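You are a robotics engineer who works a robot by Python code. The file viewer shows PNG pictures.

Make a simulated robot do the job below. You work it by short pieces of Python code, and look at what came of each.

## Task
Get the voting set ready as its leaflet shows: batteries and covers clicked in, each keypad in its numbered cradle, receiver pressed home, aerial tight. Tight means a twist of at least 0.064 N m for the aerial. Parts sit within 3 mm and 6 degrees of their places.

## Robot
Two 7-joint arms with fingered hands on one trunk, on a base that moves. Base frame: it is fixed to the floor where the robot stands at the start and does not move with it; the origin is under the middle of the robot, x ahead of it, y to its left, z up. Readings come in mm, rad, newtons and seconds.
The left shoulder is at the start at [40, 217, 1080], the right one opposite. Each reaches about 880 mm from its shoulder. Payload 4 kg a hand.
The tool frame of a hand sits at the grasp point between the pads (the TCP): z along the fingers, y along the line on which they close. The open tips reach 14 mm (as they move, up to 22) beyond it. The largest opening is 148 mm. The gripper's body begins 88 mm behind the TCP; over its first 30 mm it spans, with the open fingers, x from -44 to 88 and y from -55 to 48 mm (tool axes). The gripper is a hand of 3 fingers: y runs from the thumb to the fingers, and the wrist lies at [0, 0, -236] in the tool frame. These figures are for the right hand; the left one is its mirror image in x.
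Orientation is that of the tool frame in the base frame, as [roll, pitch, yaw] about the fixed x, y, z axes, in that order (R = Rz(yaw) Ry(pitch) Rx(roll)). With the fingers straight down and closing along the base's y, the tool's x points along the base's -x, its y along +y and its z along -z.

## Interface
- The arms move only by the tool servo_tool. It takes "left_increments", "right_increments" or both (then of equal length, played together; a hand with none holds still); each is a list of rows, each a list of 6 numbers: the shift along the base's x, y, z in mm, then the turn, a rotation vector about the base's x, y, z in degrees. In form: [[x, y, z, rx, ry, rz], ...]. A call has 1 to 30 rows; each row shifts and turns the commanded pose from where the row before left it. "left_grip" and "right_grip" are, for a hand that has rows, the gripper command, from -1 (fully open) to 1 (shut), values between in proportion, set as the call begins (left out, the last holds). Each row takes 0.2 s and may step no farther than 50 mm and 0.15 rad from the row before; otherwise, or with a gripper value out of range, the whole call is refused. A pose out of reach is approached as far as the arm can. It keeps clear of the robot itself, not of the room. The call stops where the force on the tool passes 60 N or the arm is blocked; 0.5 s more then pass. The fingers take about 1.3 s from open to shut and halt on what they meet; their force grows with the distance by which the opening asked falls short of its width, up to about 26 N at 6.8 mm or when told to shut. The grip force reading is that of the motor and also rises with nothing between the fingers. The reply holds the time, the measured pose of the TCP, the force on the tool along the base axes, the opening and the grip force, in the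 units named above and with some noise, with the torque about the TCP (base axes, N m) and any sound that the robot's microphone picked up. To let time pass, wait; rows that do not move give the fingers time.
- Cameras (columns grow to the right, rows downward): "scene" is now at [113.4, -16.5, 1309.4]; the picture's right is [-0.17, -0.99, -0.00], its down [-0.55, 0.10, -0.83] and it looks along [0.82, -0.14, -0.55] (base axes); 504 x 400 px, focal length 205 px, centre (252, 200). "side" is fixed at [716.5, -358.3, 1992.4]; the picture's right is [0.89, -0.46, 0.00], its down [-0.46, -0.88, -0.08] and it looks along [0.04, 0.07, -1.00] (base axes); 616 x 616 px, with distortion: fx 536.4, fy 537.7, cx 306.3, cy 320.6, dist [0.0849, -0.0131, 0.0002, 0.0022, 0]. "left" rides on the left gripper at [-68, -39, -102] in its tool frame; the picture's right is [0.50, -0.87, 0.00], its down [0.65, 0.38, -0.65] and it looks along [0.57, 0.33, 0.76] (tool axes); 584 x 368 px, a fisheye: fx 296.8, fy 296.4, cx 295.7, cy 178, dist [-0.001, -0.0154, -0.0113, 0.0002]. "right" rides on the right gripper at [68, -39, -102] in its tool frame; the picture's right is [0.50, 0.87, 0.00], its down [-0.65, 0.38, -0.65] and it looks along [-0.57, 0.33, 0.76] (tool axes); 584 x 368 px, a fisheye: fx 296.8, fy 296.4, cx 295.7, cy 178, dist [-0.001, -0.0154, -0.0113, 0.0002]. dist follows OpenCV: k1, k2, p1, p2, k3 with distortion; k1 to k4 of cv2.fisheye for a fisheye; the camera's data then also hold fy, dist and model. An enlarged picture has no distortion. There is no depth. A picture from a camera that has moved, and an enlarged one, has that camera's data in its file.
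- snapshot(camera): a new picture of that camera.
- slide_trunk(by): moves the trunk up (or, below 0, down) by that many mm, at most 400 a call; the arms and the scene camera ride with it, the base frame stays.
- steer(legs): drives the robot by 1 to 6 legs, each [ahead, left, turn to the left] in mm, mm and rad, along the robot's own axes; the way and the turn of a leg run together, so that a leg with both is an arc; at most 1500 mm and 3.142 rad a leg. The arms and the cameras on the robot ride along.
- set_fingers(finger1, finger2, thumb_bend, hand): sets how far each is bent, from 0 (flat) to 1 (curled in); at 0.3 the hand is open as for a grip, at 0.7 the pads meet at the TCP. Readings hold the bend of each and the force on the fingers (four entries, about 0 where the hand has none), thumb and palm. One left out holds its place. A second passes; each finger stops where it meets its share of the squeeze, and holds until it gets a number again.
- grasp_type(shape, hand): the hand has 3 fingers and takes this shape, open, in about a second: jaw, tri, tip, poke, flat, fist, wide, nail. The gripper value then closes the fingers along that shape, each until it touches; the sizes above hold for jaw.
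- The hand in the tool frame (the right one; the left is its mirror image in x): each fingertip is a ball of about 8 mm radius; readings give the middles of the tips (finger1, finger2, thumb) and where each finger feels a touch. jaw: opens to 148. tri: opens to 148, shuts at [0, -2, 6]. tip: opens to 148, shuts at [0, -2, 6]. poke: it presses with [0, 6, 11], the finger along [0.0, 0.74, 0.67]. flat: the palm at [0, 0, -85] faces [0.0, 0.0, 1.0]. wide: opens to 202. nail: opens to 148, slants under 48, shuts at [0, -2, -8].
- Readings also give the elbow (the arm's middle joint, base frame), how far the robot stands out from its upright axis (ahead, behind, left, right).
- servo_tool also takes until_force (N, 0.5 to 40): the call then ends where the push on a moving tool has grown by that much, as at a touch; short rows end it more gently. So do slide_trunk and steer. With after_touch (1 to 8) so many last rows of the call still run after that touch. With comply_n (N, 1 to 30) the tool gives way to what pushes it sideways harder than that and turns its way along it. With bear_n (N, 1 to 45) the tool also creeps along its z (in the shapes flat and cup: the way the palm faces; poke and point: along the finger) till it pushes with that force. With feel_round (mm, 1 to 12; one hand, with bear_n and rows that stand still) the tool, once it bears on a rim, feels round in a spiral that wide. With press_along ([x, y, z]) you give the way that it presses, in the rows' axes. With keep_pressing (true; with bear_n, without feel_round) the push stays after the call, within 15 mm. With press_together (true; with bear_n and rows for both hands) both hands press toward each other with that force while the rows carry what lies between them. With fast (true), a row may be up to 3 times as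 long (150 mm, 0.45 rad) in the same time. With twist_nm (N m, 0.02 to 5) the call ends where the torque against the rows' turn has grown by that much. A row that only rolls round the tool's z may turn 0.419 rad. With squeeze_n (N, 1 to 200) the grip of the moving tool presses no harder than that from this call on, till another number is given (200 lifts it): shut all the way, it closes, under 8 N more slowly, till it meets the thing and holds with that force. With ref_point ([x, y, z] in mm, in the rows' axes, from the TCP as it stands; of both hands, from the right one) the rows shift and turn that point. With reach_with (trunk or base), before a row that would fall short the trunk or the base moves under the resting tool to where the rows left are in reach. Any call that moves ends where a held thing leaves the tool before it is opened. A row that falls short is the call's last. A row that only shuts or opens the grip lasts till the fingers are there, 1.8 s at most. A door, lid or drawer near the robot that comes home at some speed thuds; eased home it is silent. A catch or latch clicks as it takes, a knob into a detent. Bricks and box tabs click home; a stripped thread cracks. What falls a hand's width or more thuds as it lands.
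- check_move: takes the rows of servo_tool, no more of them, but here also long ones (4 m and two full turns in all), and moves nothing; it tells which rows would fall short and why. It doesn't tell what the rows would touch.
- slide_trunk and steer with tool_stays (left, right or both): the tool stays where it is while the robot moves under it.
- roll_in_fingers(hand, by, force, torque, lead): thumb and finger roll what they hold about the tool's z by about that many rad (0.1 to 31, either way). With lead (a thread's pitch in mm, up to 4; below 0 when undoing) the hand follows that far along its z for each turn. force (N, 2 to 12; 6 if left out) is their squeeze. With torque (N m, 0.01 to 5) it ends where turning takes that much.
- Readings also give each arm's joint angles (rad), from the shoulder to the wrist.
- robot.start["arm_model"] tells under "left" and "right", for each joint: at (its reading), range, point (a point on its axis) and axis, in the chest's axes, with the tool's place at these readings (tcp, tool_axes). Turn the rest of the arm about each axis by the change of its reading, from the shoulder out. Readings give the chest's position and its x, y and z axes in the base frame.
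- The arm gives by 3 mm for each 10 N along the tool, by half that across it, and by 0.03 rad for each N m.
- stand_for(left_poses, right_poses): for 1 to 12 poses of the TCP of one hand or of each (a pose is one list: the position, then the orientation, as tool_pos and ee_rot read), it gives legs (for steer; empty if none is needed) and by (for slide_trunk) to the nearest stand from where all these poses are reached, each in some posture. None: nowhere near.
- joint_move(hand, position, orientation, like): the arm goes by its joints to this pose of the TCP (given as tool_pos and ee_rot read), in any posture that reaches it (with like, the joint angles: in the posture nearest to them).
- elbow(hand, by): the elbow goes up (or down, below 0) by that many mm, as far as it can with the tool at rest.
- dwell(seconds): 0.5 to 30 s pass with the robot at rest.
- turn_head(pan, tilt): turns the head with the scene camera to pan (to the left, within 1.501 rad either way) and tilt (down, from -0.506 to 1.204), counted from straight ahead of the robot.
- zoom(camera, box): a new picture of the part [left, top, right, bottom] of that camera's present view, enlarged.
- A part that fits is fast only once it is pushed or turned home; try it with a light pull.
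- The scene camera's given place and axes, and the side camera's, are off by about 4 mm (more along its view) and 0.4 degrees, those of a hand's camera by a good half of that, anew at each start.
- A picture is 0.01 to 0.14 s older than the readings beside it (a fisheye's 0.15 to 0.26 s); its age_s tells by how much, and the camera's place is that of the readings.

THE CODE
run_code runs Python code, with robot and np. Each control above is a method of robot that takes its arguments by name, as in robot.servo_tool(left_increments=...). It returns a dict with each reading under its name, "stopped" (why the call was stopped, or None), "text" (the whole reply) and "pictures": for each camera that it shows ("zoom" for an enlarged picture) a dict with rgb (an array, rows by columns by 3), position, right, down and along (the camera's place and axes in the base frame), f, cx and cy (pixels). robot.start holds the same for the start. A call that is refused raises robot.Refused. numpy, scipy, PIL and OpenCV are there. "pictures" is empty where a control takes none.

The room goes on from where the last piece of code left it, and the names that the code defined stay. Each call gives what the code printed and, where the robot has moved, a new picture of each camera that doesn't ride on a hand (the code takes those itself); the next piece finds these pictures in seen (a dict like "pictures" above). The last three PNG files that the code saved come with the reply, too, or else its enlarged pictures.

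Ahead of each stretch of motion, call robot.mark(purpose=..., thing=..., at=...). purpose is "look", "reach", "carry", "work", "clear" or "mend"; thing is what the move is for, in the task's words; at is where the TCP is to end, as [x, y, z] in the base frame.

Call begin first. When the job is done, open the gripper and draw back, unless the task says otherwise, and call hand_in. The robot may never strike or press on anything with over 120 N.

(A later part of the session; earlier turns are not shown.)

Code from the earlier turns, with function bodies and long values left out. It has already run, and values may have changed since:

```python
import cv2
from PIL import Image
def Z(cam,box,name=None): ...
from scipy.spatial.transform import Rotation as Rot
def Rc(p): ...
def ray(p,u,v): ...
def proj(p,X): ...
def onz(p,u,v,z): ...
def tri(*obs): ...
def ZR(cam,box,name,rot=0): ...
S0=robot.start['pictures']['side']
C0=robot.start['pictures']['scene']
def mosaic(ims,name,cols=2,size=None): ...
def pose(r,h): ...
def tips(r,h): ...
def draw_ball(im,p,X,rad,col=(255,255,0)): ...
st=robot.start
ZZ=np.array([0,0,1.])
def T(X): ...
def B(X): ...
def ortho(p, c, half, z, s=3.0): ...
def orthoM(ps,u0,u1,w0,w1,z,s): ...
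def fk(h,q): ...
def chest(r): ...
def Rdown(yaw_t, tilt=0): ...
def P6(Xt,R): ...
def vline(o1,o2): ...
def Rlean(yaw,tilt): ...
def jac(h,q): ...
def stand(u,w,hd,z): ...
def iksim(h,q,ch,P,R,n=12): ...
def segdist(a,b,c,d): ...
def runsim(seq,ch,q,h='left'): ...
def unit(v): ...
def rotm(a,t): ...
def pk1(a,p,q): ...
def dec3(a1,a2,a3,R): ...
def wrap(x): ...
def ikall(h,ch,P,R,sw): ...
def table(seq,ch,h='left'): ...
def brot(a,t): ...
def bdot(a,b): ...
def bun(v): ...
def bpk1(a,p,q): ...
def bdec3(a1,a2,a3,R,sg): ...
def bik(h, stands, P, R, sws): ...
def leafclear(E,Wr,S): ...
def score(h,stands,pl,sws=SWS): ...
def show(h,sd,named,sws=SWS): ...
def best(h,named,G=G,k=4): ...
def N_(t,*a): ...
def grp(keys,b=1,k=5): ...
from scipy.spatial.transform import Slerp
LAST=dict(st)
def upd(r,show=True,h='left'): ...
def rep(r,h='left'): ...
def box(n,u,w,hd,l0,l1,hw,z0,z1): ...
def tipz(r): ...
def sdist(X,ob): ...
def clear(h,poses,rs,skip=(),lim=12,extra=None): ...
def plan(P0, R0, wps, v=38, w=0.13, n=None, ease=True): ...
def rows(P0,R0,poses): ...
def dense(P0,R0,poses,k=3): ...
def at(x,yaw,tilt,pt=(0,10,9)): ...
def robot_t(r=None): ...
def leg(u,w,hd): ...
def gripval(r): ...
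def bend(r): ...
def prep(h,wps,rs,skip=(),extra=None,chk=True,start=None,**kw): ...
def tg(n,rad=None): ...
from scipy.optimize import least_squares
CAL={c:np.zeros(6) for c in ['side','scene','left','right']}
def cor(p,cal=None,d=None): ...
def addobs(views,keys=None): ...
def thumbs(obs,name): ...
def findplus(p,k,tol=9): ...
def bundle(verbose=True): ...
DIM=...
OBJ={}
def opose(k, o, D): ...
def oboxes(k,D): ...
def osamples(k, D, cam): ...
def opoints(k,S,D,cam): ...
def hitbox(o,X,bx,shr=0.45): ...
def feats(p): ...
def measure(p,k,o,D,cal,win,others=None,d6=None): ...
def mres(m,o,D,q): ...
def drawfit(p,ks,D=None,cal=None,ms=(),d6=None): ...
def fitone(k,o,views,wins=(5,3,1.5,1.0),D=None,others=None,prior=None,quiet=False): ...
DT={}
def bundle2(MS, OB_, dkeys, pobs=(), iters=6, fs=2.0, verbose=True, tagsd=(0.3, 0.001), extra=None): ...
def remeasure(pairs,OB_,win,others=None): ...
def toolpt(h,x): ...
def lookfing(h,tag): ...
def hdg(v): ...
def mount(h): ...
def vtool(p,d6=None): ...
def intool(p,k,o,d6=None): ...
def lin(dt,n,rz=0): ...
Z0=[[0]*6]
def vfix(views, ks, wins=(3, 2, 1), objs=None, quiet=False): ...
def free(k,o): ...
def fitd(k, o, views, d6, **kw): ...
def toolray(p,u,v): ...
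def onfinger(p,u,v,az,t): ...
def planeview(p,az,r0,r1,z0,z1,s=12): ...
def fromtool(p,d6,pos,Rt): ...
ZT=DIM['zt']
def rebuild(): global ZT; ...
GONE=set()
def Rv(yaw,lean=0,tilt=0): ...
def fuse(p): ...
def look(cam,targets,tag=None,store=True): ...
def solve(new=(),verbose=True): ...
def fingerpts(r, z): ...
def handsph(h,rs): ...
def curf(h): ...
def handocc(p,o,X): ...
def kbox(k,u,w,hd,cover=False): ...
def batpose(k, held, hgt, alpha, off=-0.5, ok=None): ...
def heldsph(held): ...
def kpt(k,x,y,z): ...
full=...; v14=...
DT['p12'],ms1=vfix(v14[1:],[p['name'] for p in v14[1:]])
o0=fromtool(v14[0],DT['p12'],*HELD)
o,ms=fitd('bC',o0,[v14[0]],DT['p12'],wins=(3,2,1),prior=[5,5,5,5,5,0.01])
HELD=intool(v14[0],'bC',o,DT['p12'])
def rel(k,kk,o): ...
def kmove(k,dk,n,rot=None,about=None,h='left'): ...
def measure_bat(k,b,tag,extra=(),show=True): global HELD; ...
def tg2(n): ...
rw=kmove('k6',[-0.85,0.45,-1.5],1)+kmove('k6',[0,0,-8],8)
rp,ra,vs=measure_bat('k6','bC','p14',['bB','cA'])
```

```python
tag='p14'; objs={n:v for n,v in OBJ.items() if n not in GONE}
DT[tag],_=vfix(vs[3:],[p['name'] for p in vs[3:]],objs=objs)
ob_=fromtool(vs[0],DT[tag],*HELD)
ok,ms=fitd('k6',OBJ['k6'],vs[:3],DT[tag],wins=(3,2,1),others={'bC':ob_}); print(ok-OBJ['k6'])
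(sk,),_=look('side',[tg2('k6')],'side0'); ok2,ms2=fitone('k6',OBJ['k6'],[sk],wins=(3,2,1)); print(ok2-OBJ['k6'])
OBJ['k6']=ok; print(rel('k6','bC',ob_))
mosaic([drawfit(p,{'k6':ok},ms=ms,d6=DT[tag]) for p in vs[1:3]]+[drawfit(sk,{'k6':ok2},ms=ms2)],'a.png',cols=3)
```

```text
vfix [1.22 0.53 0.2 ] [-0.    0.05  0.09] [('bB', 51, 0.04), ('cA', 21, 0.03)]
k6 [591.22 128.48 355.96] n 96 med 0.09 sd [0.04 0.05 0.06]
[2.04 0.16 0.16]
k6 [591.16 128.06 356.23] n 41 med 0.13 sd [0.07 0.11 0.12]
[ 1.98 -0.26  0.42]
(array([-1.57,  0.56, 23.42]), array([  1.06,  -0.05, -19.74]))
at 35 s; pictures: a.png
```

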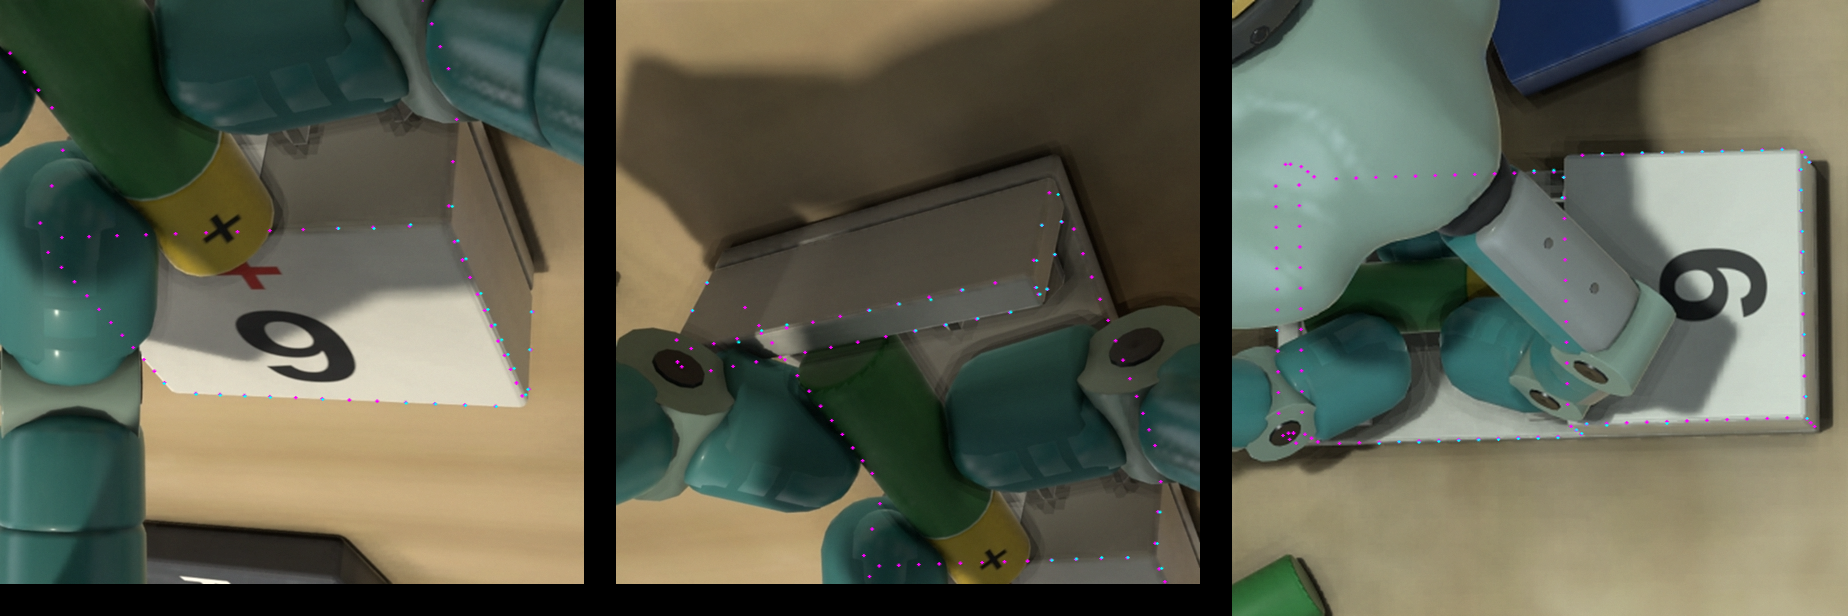

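```python
def gv(w): return float(1-2*w/148)
robot.mark(purpose='work',thing='battery into keypad 6',at=[float(x) for x in B([591,100,845])])
r=upd(robot.servo_tool(left_increments=Z0*2+kmove('k6',[0,0,18],2),left_grip=gv(30)))
def seated(k,b,tag,extra=(),show=True):
    vs,full=look('left',[('b',kpt(k,0,0,12),36),(k,kpt(k,45,0,20),36),(k,kpt(k,-15,0,10),38)]+[tg2(e) for e in extra],tag)
    objs={n:v for n,v in OBJ.items() if n not in GONE}
    DT[tag]=vfix(vs[3:],[p['name'] for p in vs[3:]],objs=objs,quiet=True)[0] if extra else np.zeros(6)
    ob_=np.r_[kpt(k,-0.5,0,13),OBJ[k][2],0,0]
    ok,ms=fitd(k,OBJ[k],vs[:3],DT[tag],wins=(3,2,1),others={b:ob_},quiet=True); print('keypad moved',ok-OBJ[k]); OBJ[k]=ok; rebuild()
    o,ms2=fitd(b,np.r_[kpt(k,-0.5,0,13),OBJ[k][2],0,0],vs[:1],DT[tag],wins=(3,2,1),others={k:ok},prior=[1,1,5,3,5,.01],quiet=True); rp,ra=rel(k,b,o); print('battery in bay',rp,ra,len(ms2[0]['S']))
    if show: mosaic([drawfit(vs[0],{b:o},ms=ms2,d6=DT[tag])]+[drawfit(p,{k:ok},ms=ms,d6=DT[tag]) for p in vs[1:3]],'a.png',cols=3)
    return rp,ra,vs
rp,ra,vs=seated('k6','bC','p15',['bB','cA'])
```

```text
t 37.4 stop None | left tcp [590.05 119.4  847.  ] y-heading 269.3 tilt 21.1 F [ 0.22 -0.02 -0.4 ] w 31.1 gf 0.1
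   q [1.422, 0.382, -1.386, 1.656, -2.108, 1.613, 2.168] elb [ 403.  431. 1037.] bend [0.66, 0.67, 0.55] ff [0.0, 0.1, 0.0, 0.0, 0.0, 0.0] tips [[-20.7, 12.3, -7.9], [19.6, 12.3, -8.5], [0.2, -23.6, -8.9]]
   extra {"left joints allow a turn about the tool's z of": [5.236, -1.222]}
keypad moved [-4.15 -1.09 -0.73]
battery in bay [ 0.56  1.76 15.76] [ 0.81 -5.71  0.  ] 14
at 37 s; pictures: scene, side, a.png
```

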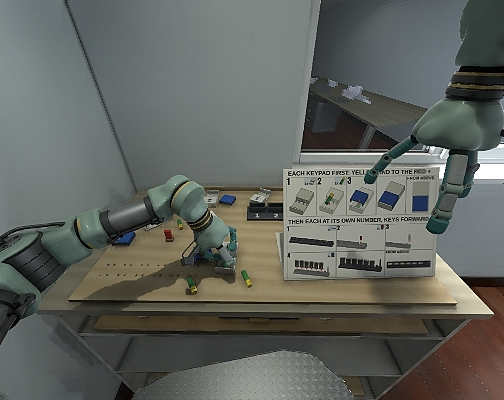

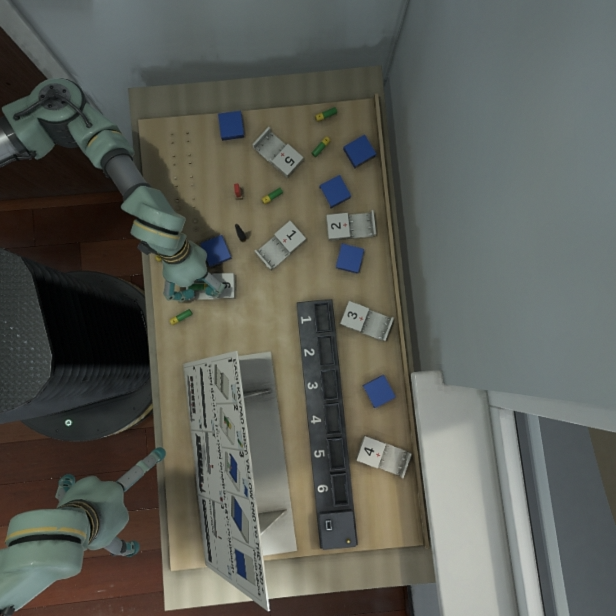

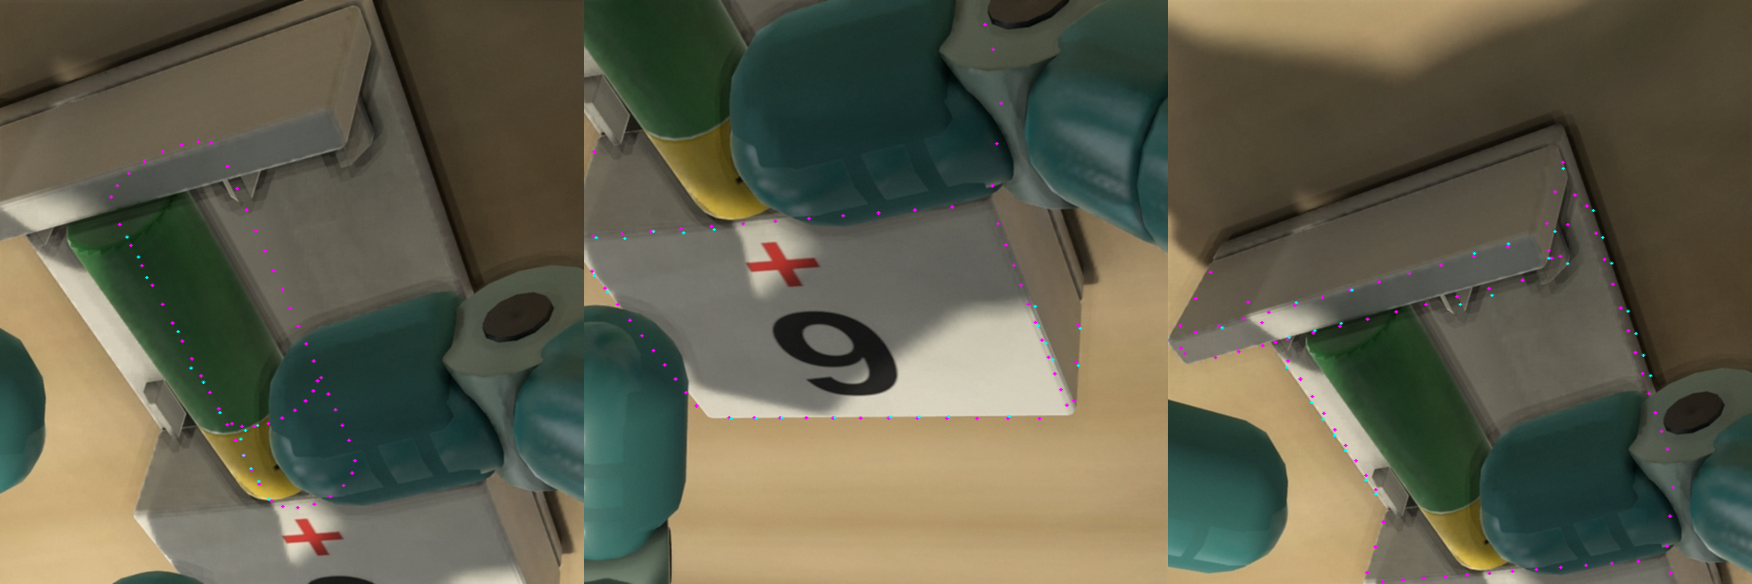

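```python
tag='p15'
ok,ms=fitd('k6',OBJ['k6'],vs[:3],DT[tag],wins=(3,2,1,1)); OBJ['k6']=ok
(sk,),_=look('side',[tg2('k6')],'side0'); ok2,ms2=fitone('k6',OBJ['k6'],[sk],wins=(3,2,1))
(sc_,),_=look('scene',[('k6',kpt('k6',0,0,12),50)],'s1',store=False)
for y0,z0 in [(-6,14),(-10,18),(-14,15),(-5,20)]:
    o,msb=fitd('bC',np.r_[kpt('k6',-0.5,y0,z0),OBJ['k6'][2],0,0],vs[:1],DT[tag],wins=(4,3,2,1),others={'k6':ok},prior=[2,8,8,5,8,.01],quiet=True); print(rel('k6','bC',o),len(msb[0]['S']))
mosaic([drawfit(vs[0],{'bC':o},ms=msb,d6=DT[tag]),drawfit(sk,{'k6':ok2},ms=ms2),sc_],'a.png',cols=3)
```

```text
k6 [586.65 126.75 356.13] n 123 med 0.08 sd [0.03 0.03 0.04]
k6 [586.51 126.38 356.47] n 44 med 0.16 sd [0.09 0.1  0.11]
(array([-1.55,  0.06, 19.33]), array([-1.94,  4.85,  0.  ])) 28
no edges bC
Traceback (most recent call last):
  File "code59", line 7, in <module>
    o,msb=fitd('bC',np.r_[kpt('k6',-0.5,y0,z0),OBJ['k6'][2],0,0],vs[:1],DT[tag],wins=(4,3,2,1),others={'k6':ok},prior=[2,8,8,5,8,.01],quiet=True); print(rel('k6','bC',o),len(msb[0]['S']))
                                                                                                                                                                              ~~~^^^
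IndexError: list index out of range
at 37 s; pictures: 265_zoom.png, 267_zoom.png
```

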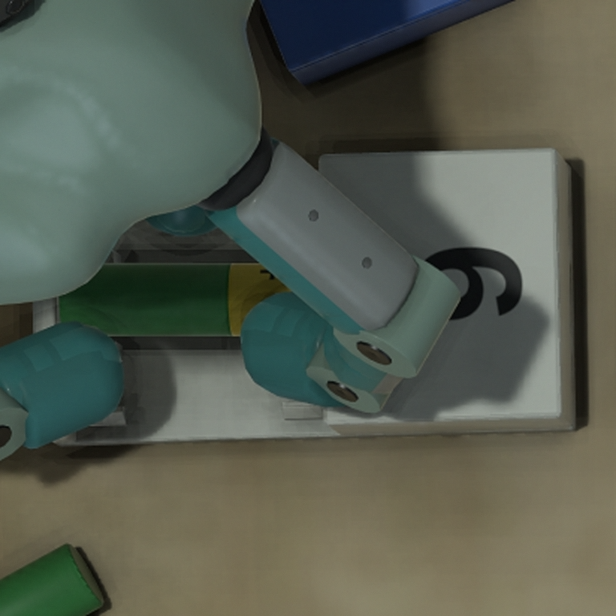

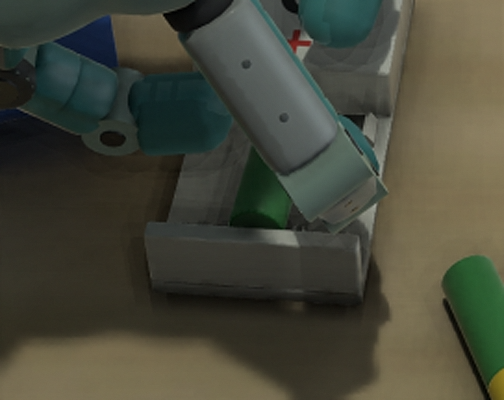

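```python
rebuild()
def presspose(k,Rnow,tilt,hgt,r=36,z=6,x0=0,y0=0):
    Pk,Rk=opose(k,OBJ[k],DIM); sg=np.sign(Rnow[:,0]@Rk[:,0]); x=Rk[:,0]*sg; R=np.array([x,np.cross(-ZZ,x),-ZZ]).T@Rot.from_euler('x',-tilt,degrees=True).as_matrix()
    if R[2,1]<0 and tilt>0: R=np.array([x,np.cross(-ZZ,x),-ZZ]).T@Rot.from_euler('x',tilt,degrees=True).as_matrix()
    Tp,a,J,M,Bp=fingerpts(r,z); c=Tp-4*a; low=R@np.array([0,-c[0],c[1]])-ZZ*10.2
    return Pk+Rk@[x0,y0,hgt]-low,R
S_=vtool(vs[0],DT['p15'])
Pg,Rg=presspose('k6',S_[1],10,35); print(T(S_[0]),T(Pg),Rg[2,1])
rw=prep('left',[((S_[0]+Pg)/2+[0,0,7],Slerp([0,1],Rot.from_matrix([S_[1],Rg]))(0.5).as_matrix()),(Pg,Rg)],(36,36,36),start=S_,n=5,chk=False)
print(clear('left',[presspose('k6',S_[1],10,18.5)],(36,36,36)))
print(np.array(rw))
```

```text
[589.75 120.62 845.45] [584.16  89.95 865.99] 0.17364817766693033
5 rows; clear {'table': (9.9, 0, 20), 'k6h': (8.6, 0, 10), 'k6e': (2.9, 0, 0), 'k6f': (5.2, 0, 20), 'k6p1': (8.0, 0, 21), 'k6p2': (11.1, 0, 21)}
{}
[[-2.16 -3.43  6.07  1.52  0.15 -0.63]
 [-4.32 -6.85  9.23  3.03  0.3  -1.26]
 [-4.32 -6.85  3.48  3.03  0.3  -1.26]
 [-4.32 -6.85  1.62  3.03  0.3  -1.26]
 [-1.51 -2.4   0.14  1.06  0.11 -0.44]]
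at 37 s; pictures: none, as the robot has not moved
```

```python
rw[0][2]+=4; rw[1][2]-=4
r=upd(robot.servo_tool(left_increments=rw,left_grip=gv(56)))
def pic(views,name='a.png',cols=3): mosaic([np.clip(p['rgb']*1.35,0,255).astype(np.uint8) for p in views],name,cols=cols)
vs,full=look('left',[('b',kpt('k6',0,0,18),40),('k6',kpt('k6',45,0,20),36),('k6',kpt('k6',-15,0,10),38),tg2('bB'),tg2('cA')],'p16')
objs={n:v for n,v in OBJ.items() if n not in GONE}
DT['p16'],_=vfix(vs[1:],[p['name'] for p in vs[1:]],objs=objs); S_=vtool(vs[0],DT['p16'])
tz=LAST['left_fingertips'][2]; Pg,Rg=presspose('k6',S_[1],10,35,r=np.hypot(*tz[:2]),z=tz[2]); d=opose('k6',OBJ['k6'],DIM)[1].T@(Pg-S_[0]); print(d)
pic([vs[0],full])
```

```text
t 39.1 stop None | left tcp [582.65  89.8  868.5 ] y-heading 266.5 tilt 10.1 F [ 0.17 -0.69  0.3 ] w 56.0 gf 0.1
   q [1.571, 0.195, -1.497, 1.489, -2.054, 1.799, 2.059] elb [ 435.  366. 1084.] bend [0.57, 0.57, 0.46] ff [0.0, 0.0, 0.0, 0.1, 0.1, 0.0] tips [[-30.8, 17.7, -3.6], [30.3, 18.0, -3.2], [-0.2, -36.4, -3.9]]
   extra {"left joints allow a turn about the tool's z of": [5.061, -1.396]}
vfix [1.36 0.72 0.7 ] [-0.1   0.05 -0.01] [('k6', 24, 0.08), ('k6', 50, 0.21), ('bB', 52, 0.04), ('cA', 30, 0.07)]
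[-0.16 -3.32 -9.63]
at 39 s; pictures: scene, side, a.png
```

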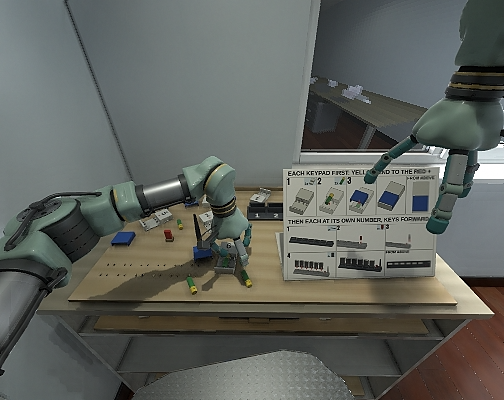

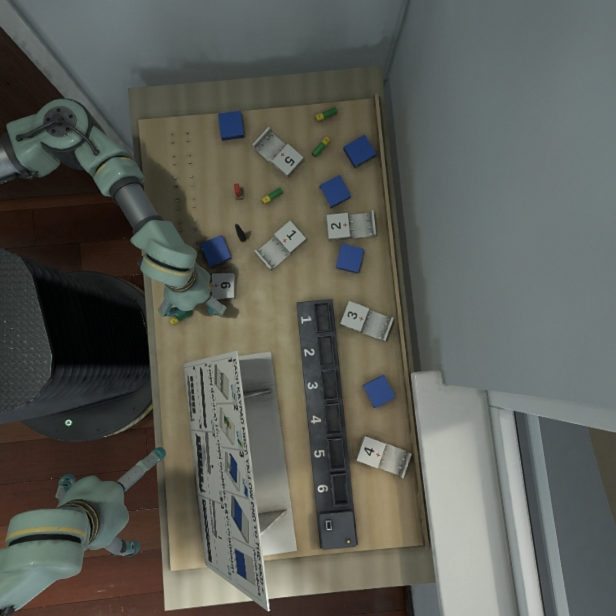

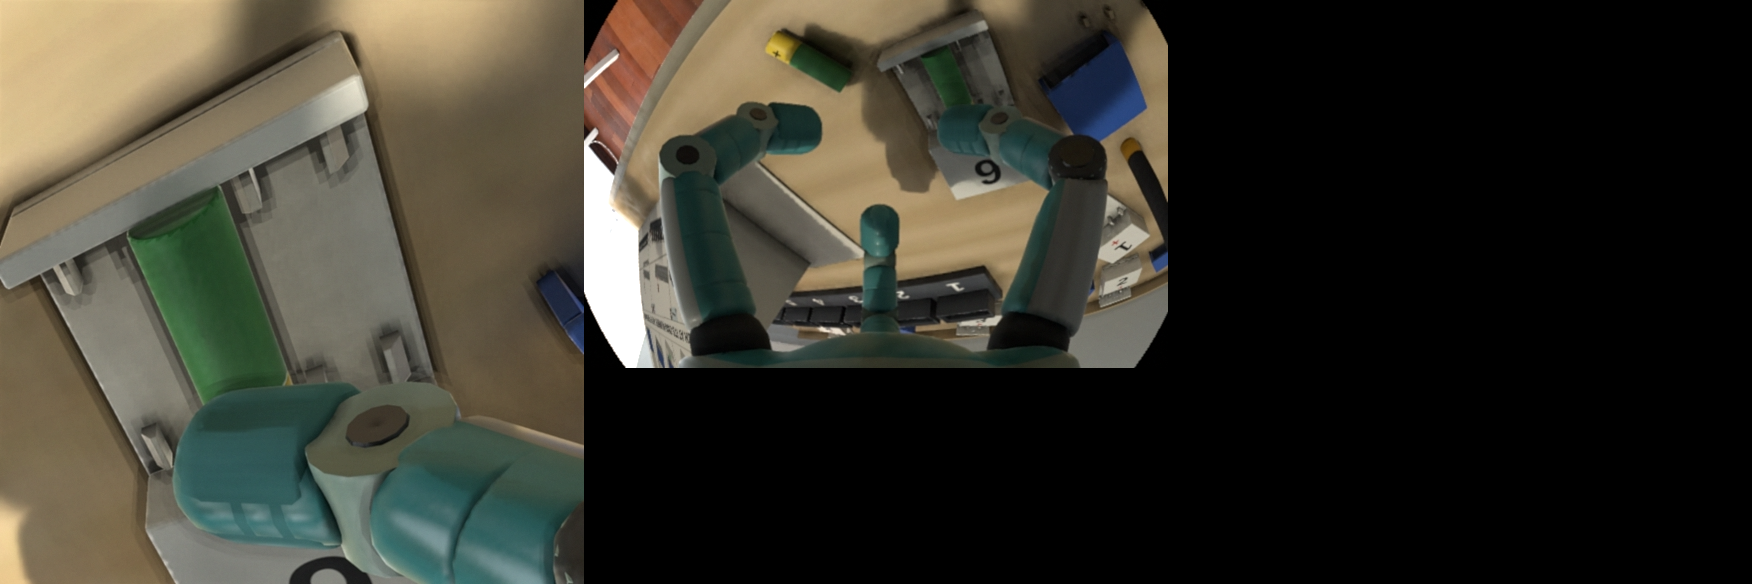

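```python
rw=kmove('k6',[d[0],d[1],-10],2)+kmove('k6',[0,0,-5],1)+kmove('k6',[0,0,-18],9)
r=upd(robot.servo_tool(left_increments=rw,until_force=15))
print([l for l in r['text'].split('\n') if not l.startswith(('left_','right_','chest','head','trunk','stands','robot x'))])
vs,full=look('left',[('b',kpt('k6',0,0,18),40)],'p17'); 
(sk,),_=look('side',[tg2('k6')],'side0',store=False); (sc_,),_=look('scene',[('k6',kpt('k6',0,0,12),50)],'s1',store=False)
pic([vs[0],sk,sc_])
```

```text
t 41.9 stop None | left tcp [585.06  84.63 837.1 ] y-heading 266.4 tilt 9.7 F [-1.02 -2.56  5.9 ] w 55.4 gf 0.0
   q [1.52, 0.183, -1.52, 1.48, -2.087, 1.754, 2.079] elb [ 432.  363. 1062.] bend [0.57, 0.57, 0.46] ff [0.0, 0.0, 0.0, 0.0, 5.9, 0.0] tips [[-30.8, 17.7, -3.6], [30.3, 18.0, -3.2], [-0.6, -36.0, -4.0]]
   extra {'left_touch': [None, None, [-0.3, -46.6, -2.7]], "left joints allow a turn about the tool's z of": [5.061, -1.396], 'heard': 'snap'}
['time: 41.9', "left joints allow a turn about the tool's z of: [5.061, -1.396]", 'heard: snap']
at 42 s; pictures: scene, side, a.png
```

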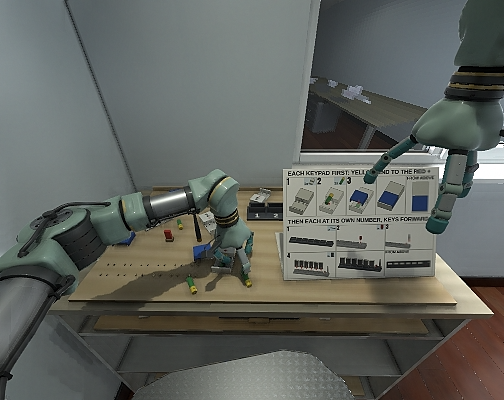

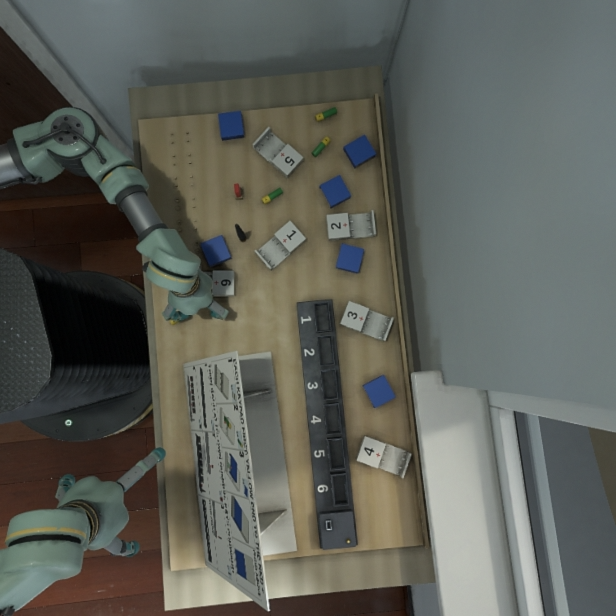

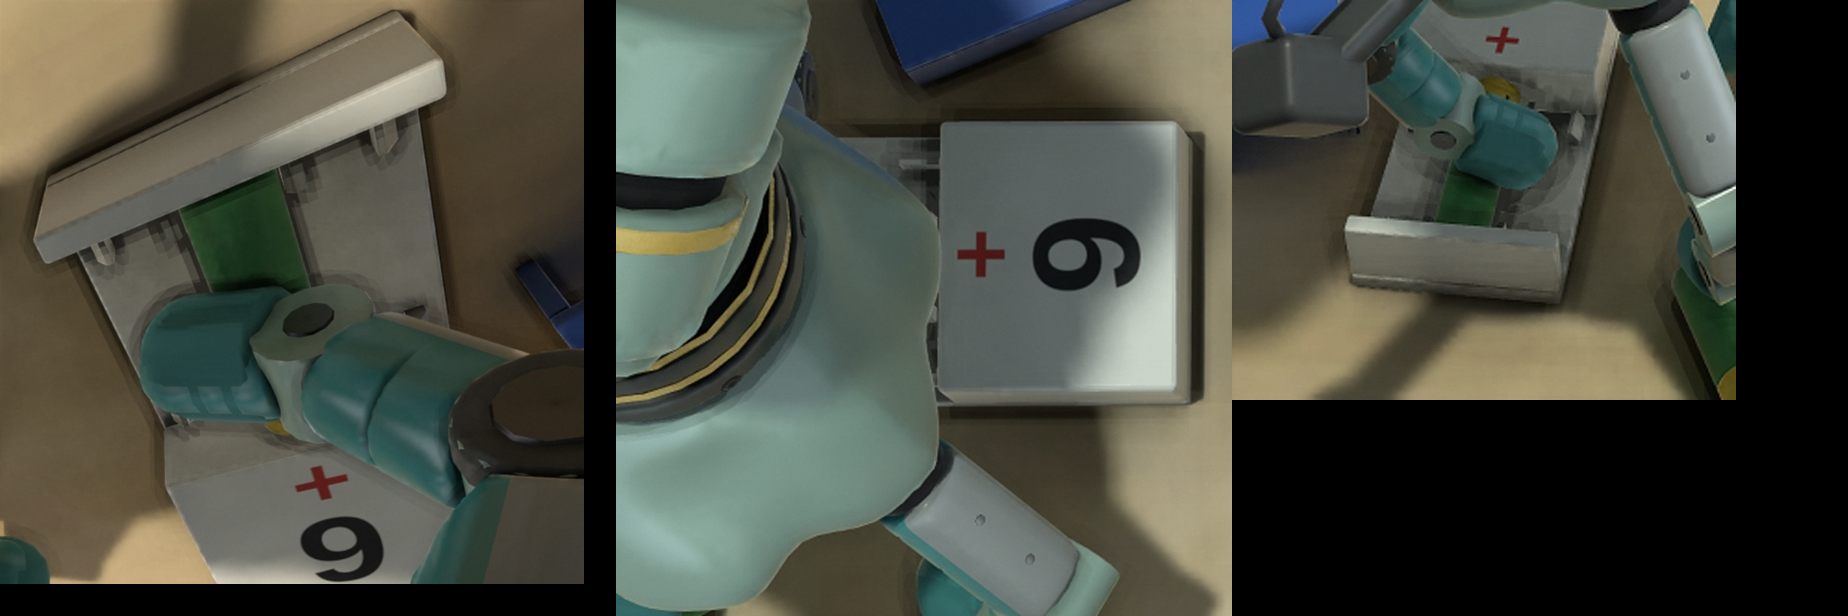

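```python
robot.mark(purpose='clear',thing='keypad 6',at=[float(x) for x in B([585,95,880])])
r=upd(robot.servo_tool(left_increments=kmove('k6',[0,0,14],1)+kmove('k6',[4,10,30],2)))
OBJ['k6']=fitone('k6',OBJ['k6']+[0,5,0],[look('side',[tg2('k6')],'side0')[0][0]],wins=(4,2,1))[0]
rp,ra,vs=seated('k6','bC','p18',['bB','cA'])
```

```text
t 43.1 stop None | left tcp [587.92  94.4  878.6 ] y-heading 266.5 tilt 9.9 F [-0.15  0.37 -0.5 ] w 56.6 gf 0.0
   q [1.593, 0.202, -1.497, 1.471, -2.037, 1.81, 2.03] elb [ 430.  365. 1090.] bend [0.57, 0.57, 0.44] ff [0.1, 0.0, 0.1, 0.1, 0.0, 0.0] tips [[-30.8, 17.7, -3.6], [30.3, 18.0, -3.2], [0.2, -36.1, -3.6]]
   extra {"left joints allow a turn about the tool's z of": [5.061, -1.396]}
k6 [587.63 137.26 353.17] n 41 med 0.05 sd [0.05 0.11 0.12]
keypad moved [ 0.09 -0.18  0.06]
battery in bay [-1.51  0.23 14.74] [0.41 2.48 0.  ] 30
at 43 s; pictures: scene, side, a.png
```

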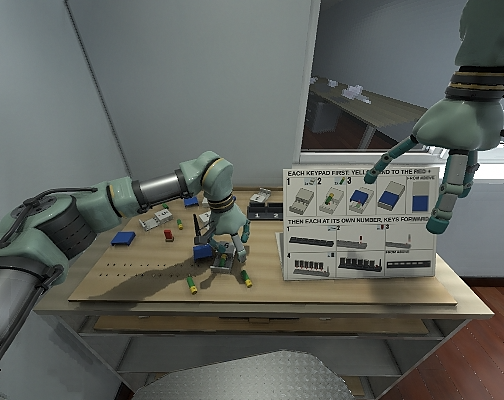

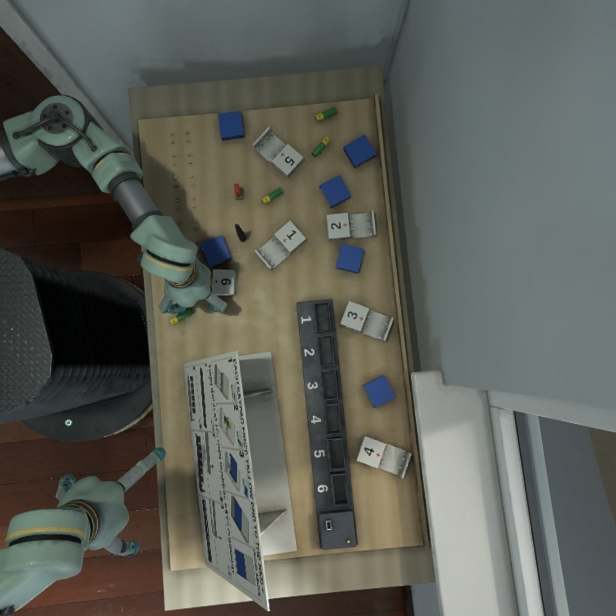

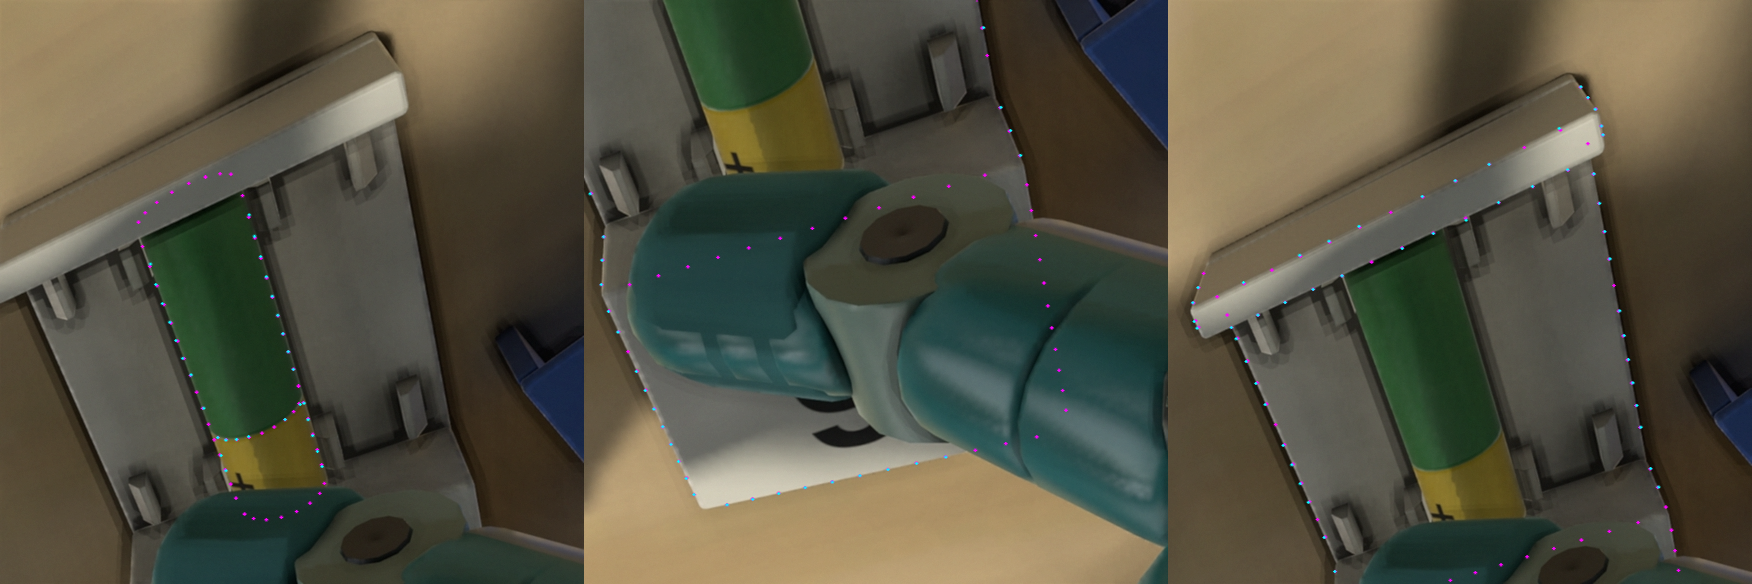

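```python
(sc_,),_=look('scene',[('k6',kpt('k6',0,0,12),42)],'s1',store=False)
def fitmulti(k,o,vd,wins=(2,1,0.7),others=None,prior=None):
    o=np.array(o,float); o0=o.copy(); pr=np.array(prior if prior is not None else [30]*len(o),float)
    for win in wins:
        ms=[(m,cor(p,None,d6)) for m,p,d6 in ((measure(p,k,o,DIM,CAL,win,others,d6),p,d6) for p,d6 in vd) if m]
        so=least_squares(lambda x:np.concatenate([mres(m,x,DIM,q)/m['sig'] for m,q in ms]+[(x-o0)/pr]),o,loss='cauchy',f_scale=max(1.5,win*2)); o=so.x
    return o,[m for m,q in ms],np.sqrt(np.diag(np.linalg.inv(so.jac.T@so.jac)))
d6s,msk=vfix([sc_],['k6'],objs={'k6':OBJ['k6']}); d6l,_=vfix(vs[:3],['k6']*3,objs={'k6':OBJ['k6']})
o,ms,sd=fitmulti('bC',np.r_[kpt('k6',-0.6,0,13),OBJ['k6'][2],0,0],[(vs[0],d6l),(sc_,d6s)],others={'k6':OBJ['k6']},prior=[3,3,5,3,5,.01]); print(rel('k6','bC',o),sd)
mosaic([drawfit(vs[0],{'bC':o},ms=ms,d6=d6l),drawfit(sc_,{'bC':o},ms=ms,d6=d6s)],'a.png')
```

```text
vfix [-0.55  0.52  1.64] [ 0.02 -0.01  0.03] [('k6', 43, 0.07)]
vfix [ 0.79 -2.03  0.53] [ 0.21  0.04 -0.18] [('k6', 53, 0.07), ('k6', 27, 0.03), ('k6', 56, 0.06)]
(array([-0.44,  0.17, 12.51]), array([ 0.4, -0.5,  0. ])) [0.12 0.03 0.17 0.12 0.49 0.01]
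at 43 s; pictures: a.png
```

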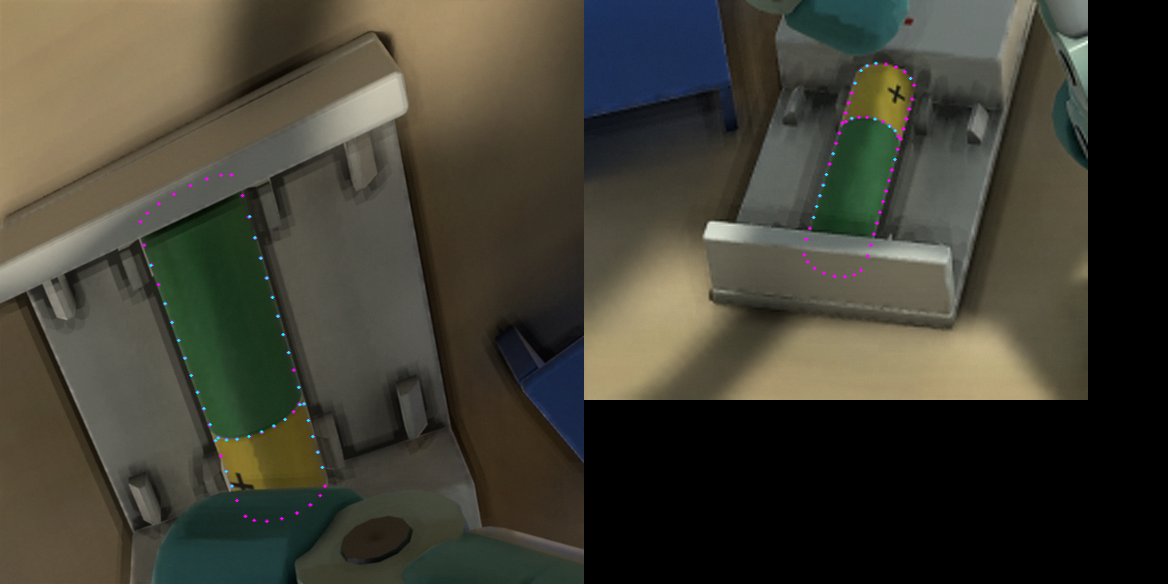

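```python
DIM['kf']=4.7; FLOOR=5.5; rebuild()
for k in ('cB','cA'): print(k,OBJ[k])
def Rc_(lean,tilt): return Rlean(lean,tilt)
PC=np.array([0,19.7,6.])
oc=OBJ['cB']; S_=vtool(vs[0],DT['p18'])
wp=[at((545,215,ZT+85),232,4,PC),at((580,390,ZT+85),195,13,PC),at((oc[0]-4,oc[1],ZT+48),oc[2]+180,16,PC)]
rw=prep('left',wp,(44,44,44),start=S_,v=42,w=0.14)
print(clear('left',[at((oc[0],oc[1],ZT+z),oc[2]+180,16,PC) for z in (48,30,12)],(44,44,66),skip=('table',)))
def simpath(h,rw,start=None):
    P,R=start or pose(LAST,h); q=LAST[h+'_joint angles']; ch=chest(LAST); out=[]
    for x in rw:
        P=P+x[:3]; R=Rot.from_rotvec(np.radians(x[3:])).as_matrix()@R; q,ep,er,pts=iksim(h,q,ch,P,R,n=2); out.append((q,ep,pts))
    E=np.array([o[2][3] for o in out]); Q=np.array([o[0] for o in out])
    print('  sim: q end',Q[-1],'max err %.1f'%max(o[1] for o in out),'elbow end',E[-1].round(),'w range',E[:,1].min().round(),E[:,1].max().round(),'zmin',E[:,2].min().round(),'leaf %.0f'%min(leafclear(o[2][3][None,None],o[2][5][None],o[2][1][None])[0,0] for o in out))
simpath('left',rw,S_)
```

```text
cB [683.81 481.45   2.22]
cA [625.38 203.36  16.97]
15 rows; clear {}
  chk: every row is in reach
{'cB': (2.1, 2, 1)}
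  sim: q end [ 1.7   0.63 -1.8   1.01 -1.88  1.45 -0.18] max err 0.0 elbow end [ 354.  501. 1114.] w range 374.0 534.0 zmin 1097.0 leaf 201
at 43 s; pictures: scene, side
```

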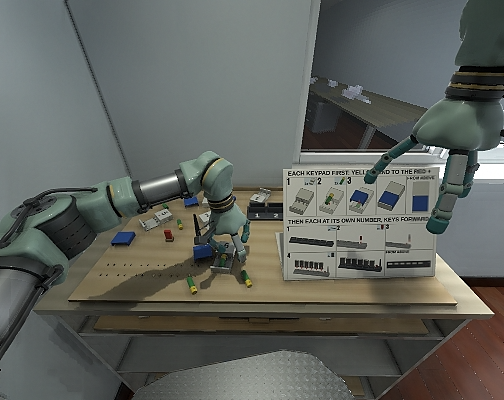

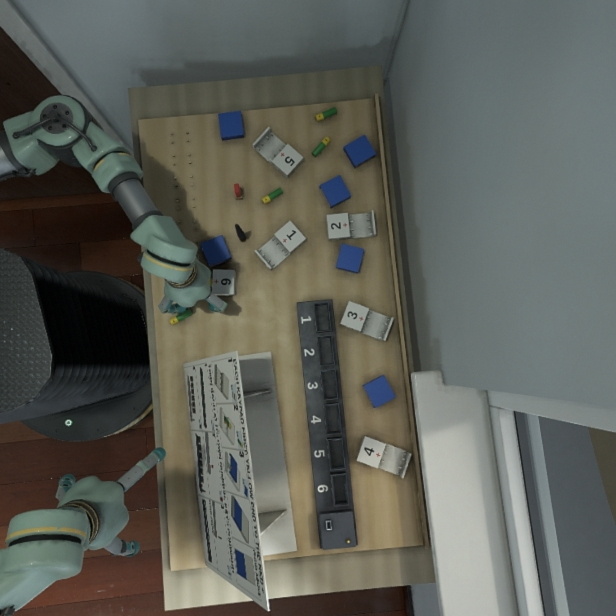

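```python
L0=dict(st['pictures']['left'],cam='left'); R0_=dict(st['pictures']['right'],cam='right')
def crop(p,x,y,s=50,k=6): return cv2.resize(cv2.getRectSubPix(p['rgb'],(2*s,2*s),(x,y)),None,fx=k,fy=k,interpolation=cv2.INTER_CUBIC)
mosaic([np.clip(crop(L0,75,280)*1.8,0,255).astype(np.uint8),np.clip(crop(R0_,540,285)*1.8,0,255).astype(np.uint8)],'a.png')
for uv in [(78,278),(75,300),(62,310)]: 
    print('L',[T(o+d*(w_-T(o)[1])/T(d)[1]).round() for o,d in [ray(cor(L0),*uv)] for w_ in (560,630)])
for uv in [(553,275),(575,300)]:
    print('R',[T(o+d*(w_-T(o)[1])/T(d)[1]).round() for o,d in [ray(cor(R0_),*uv)] for w_ in (560,630)])
(pz,),_=look('side',[('door',(380,620,800),330)],'side0',store=False); Image.fromarray(pz['rgb']).save('b.png')
p=robot.snapshot(camera='scene')['pictures']['scene']
print('frame',vline((cor(S0),10,22),(cor(C0),20,258)), vline((cor(S0),10,45),(cor(C0),20,282)))
```

```text
L [array([ 263.,  560., 1052.]), array([ 210.,  630., 1023.])]
L [array([ 255.,  560., 1080.]), array([ 200.,  630., 1057.])]
L [array([ 270.,  560., 1103.]), array([ 218.,  630., 1086.])]
R [array([ 210.,  560., 1006.]), array([193., 630., 987.])]
R [array([ 175.,  560., 1110.]), array([ 155.,  630., 1100.])]
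frame [307.22 628.2  995.68] [276.31 620.54 940.88]
at 43 s; pictures: a.png, b.png
```

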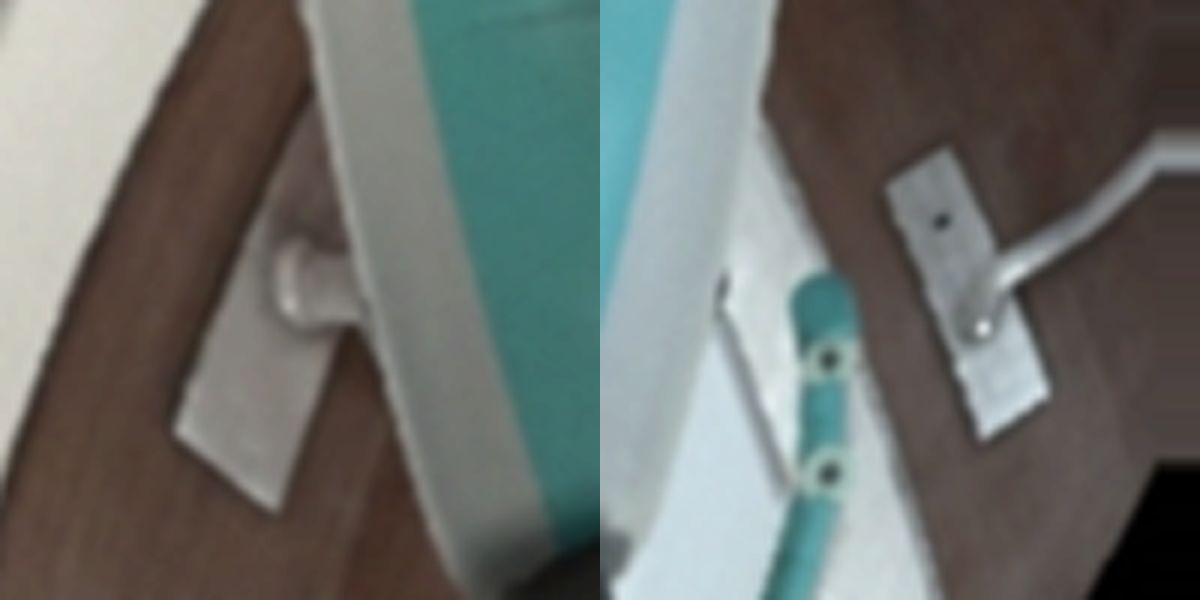

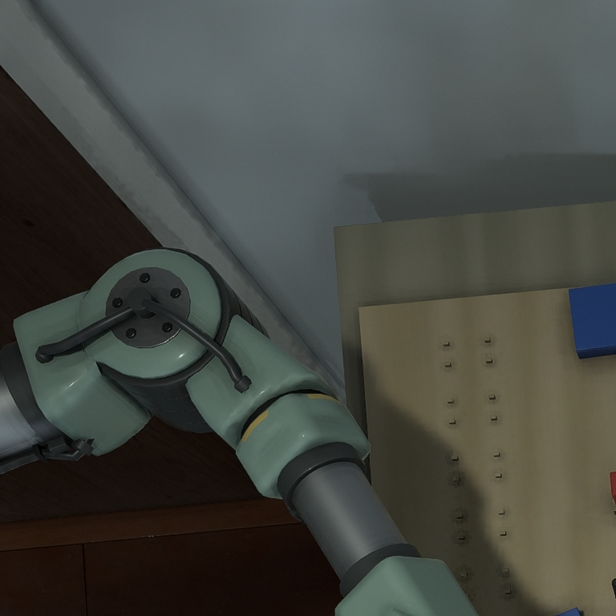

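```python
def uncrop(x,y,cx,cy): return cx+(x+0.5)/6-50, cy+(y+0.5)/6-50
for a_,b_ in [((175,432),(982-600,440)),((275,513),(1050-600,396)),((300,285),(985-600,318))]:
    X,e_=tri((cor(L0),*uncrop(*a_,75,280)),(cor(R0_),*uncrop(*b_,540,285))); print(T(X),e_)
print('door/floor line',T(onz(cor(pz),20,528,0)),T(onz(cor(pz),280,502,0)))
print('table left edge',T(onz(cor(pz),336,227,ZT-10)),T(onz(cor(pz),610,202,ZT-10)))
```

```text
[ 223.97  647.9  1078.68] [0.2, 0.2]
[ 181.62  649.84 1079.07] [0.4, 0.4]
[ 201.33  648.42 1019.98] [1.77, 1.77]
door/floor line [-244.76  641.98   -0.  ] [123.8  644.01   0.  ]
table left edge [459.62 595.06 801.77] [696.36 594.61 801.77]
at 43 s; pictures: none, as the robot has not moved
```

```python
box('lwall',500,725,0,-1500,1500,100,0,3000); box('handle',140,620,0,-80,80,32,990,1050)
robot.mark(purpose='reach',thing='cover for keypad 6',at=[float(x) for x in at((oc[0],oc[1],ZT+12),oc[2]+180,16,PC)[0]])
r=upd(robot.servo_tool(left_increments=rw,left_grip=gv(114),squeeze_n=12))
r=upd(robot.set_fingers(finger1=0.515,finger2=0.515,thumb_bend=0.4,hand='left'))
vs,full=look('left',[tg2('cB'),tg2('k5')],'p19')
objs={n:v for n,v in OBJ.items() if n not in GONE}
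DT['p19'],ms=vfix(vs,[p['name'] for p in vs],objs=objs); print(intool(vs[0],'cB',OBJ['cB'],DT['p19']))
mosaic([drawfit(p,{p['name']:OBJ[p['name']]},ms=ms,d6=DT['p19']) for p in vs]+[full],'a.png',cols=3)
```

```text
t 46.7 stop None | left tcp [697.18 484.29 873.8 ] y-heading 181.9 tilt 16.0 F [ 0.19 -0.46  0.1 ] w 111.8 gf 0.1
   q [1.709, 0.641, -1.794, 1.033, -1.888, 1.463, -0.182] elb [ 349.  508. 1114.] bend [0.39, 0.39, 0.41] ff [0.1, 0.0, 0.0, 0.0, 0.0, 0.0] tips [[-56.0, 32.2, 6.1], [55.5, 32.0, 5.4], [-0.6, -64.7, 5.6]]
   extra {"left joints allow a turn about the tool's z of": [2.793, -3.316]}
t 48.3 stop None | left tcp [697.33 484.45 873.7 ] y-heading 182.0 tilt 16.0 F [-0.69  0.91 -0.1 ] w 79.3 gf 0.1
   q [1.707, 0.642, -1.794, 1.035, -1.89, 1.459, -0.178] elb [ 351.  506. 1117.] bend [0.51, 0.51, 0.41] ff [0.1, 0.0, 0.0, 0.1, 0.1, 0.1] tips [[-37.9, 22.3, 6.2], [38.0, 20.9, 6.1], [-0.6, -64.7, 5.6]]
   extra {'left_mean force': [0.06, 0.01, -0.06], 'right_mean force': [0.0, -0.13, 0.14]}
vfix [ 1.24 -0.01  1.04] [-0.23 -0.02  0.06] [('cB', 48, 0.09), ('k5', 58, 0.08)]
(array([ 1.51, 30.46, 55.04]), array([[-0.  , -1.  , -0.  ],
       [-0.96,  0.  , -0.28],
       [ 0.28,  0.  , -0.96]]))
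at 48 s; pictures: scene, side, a.png
```

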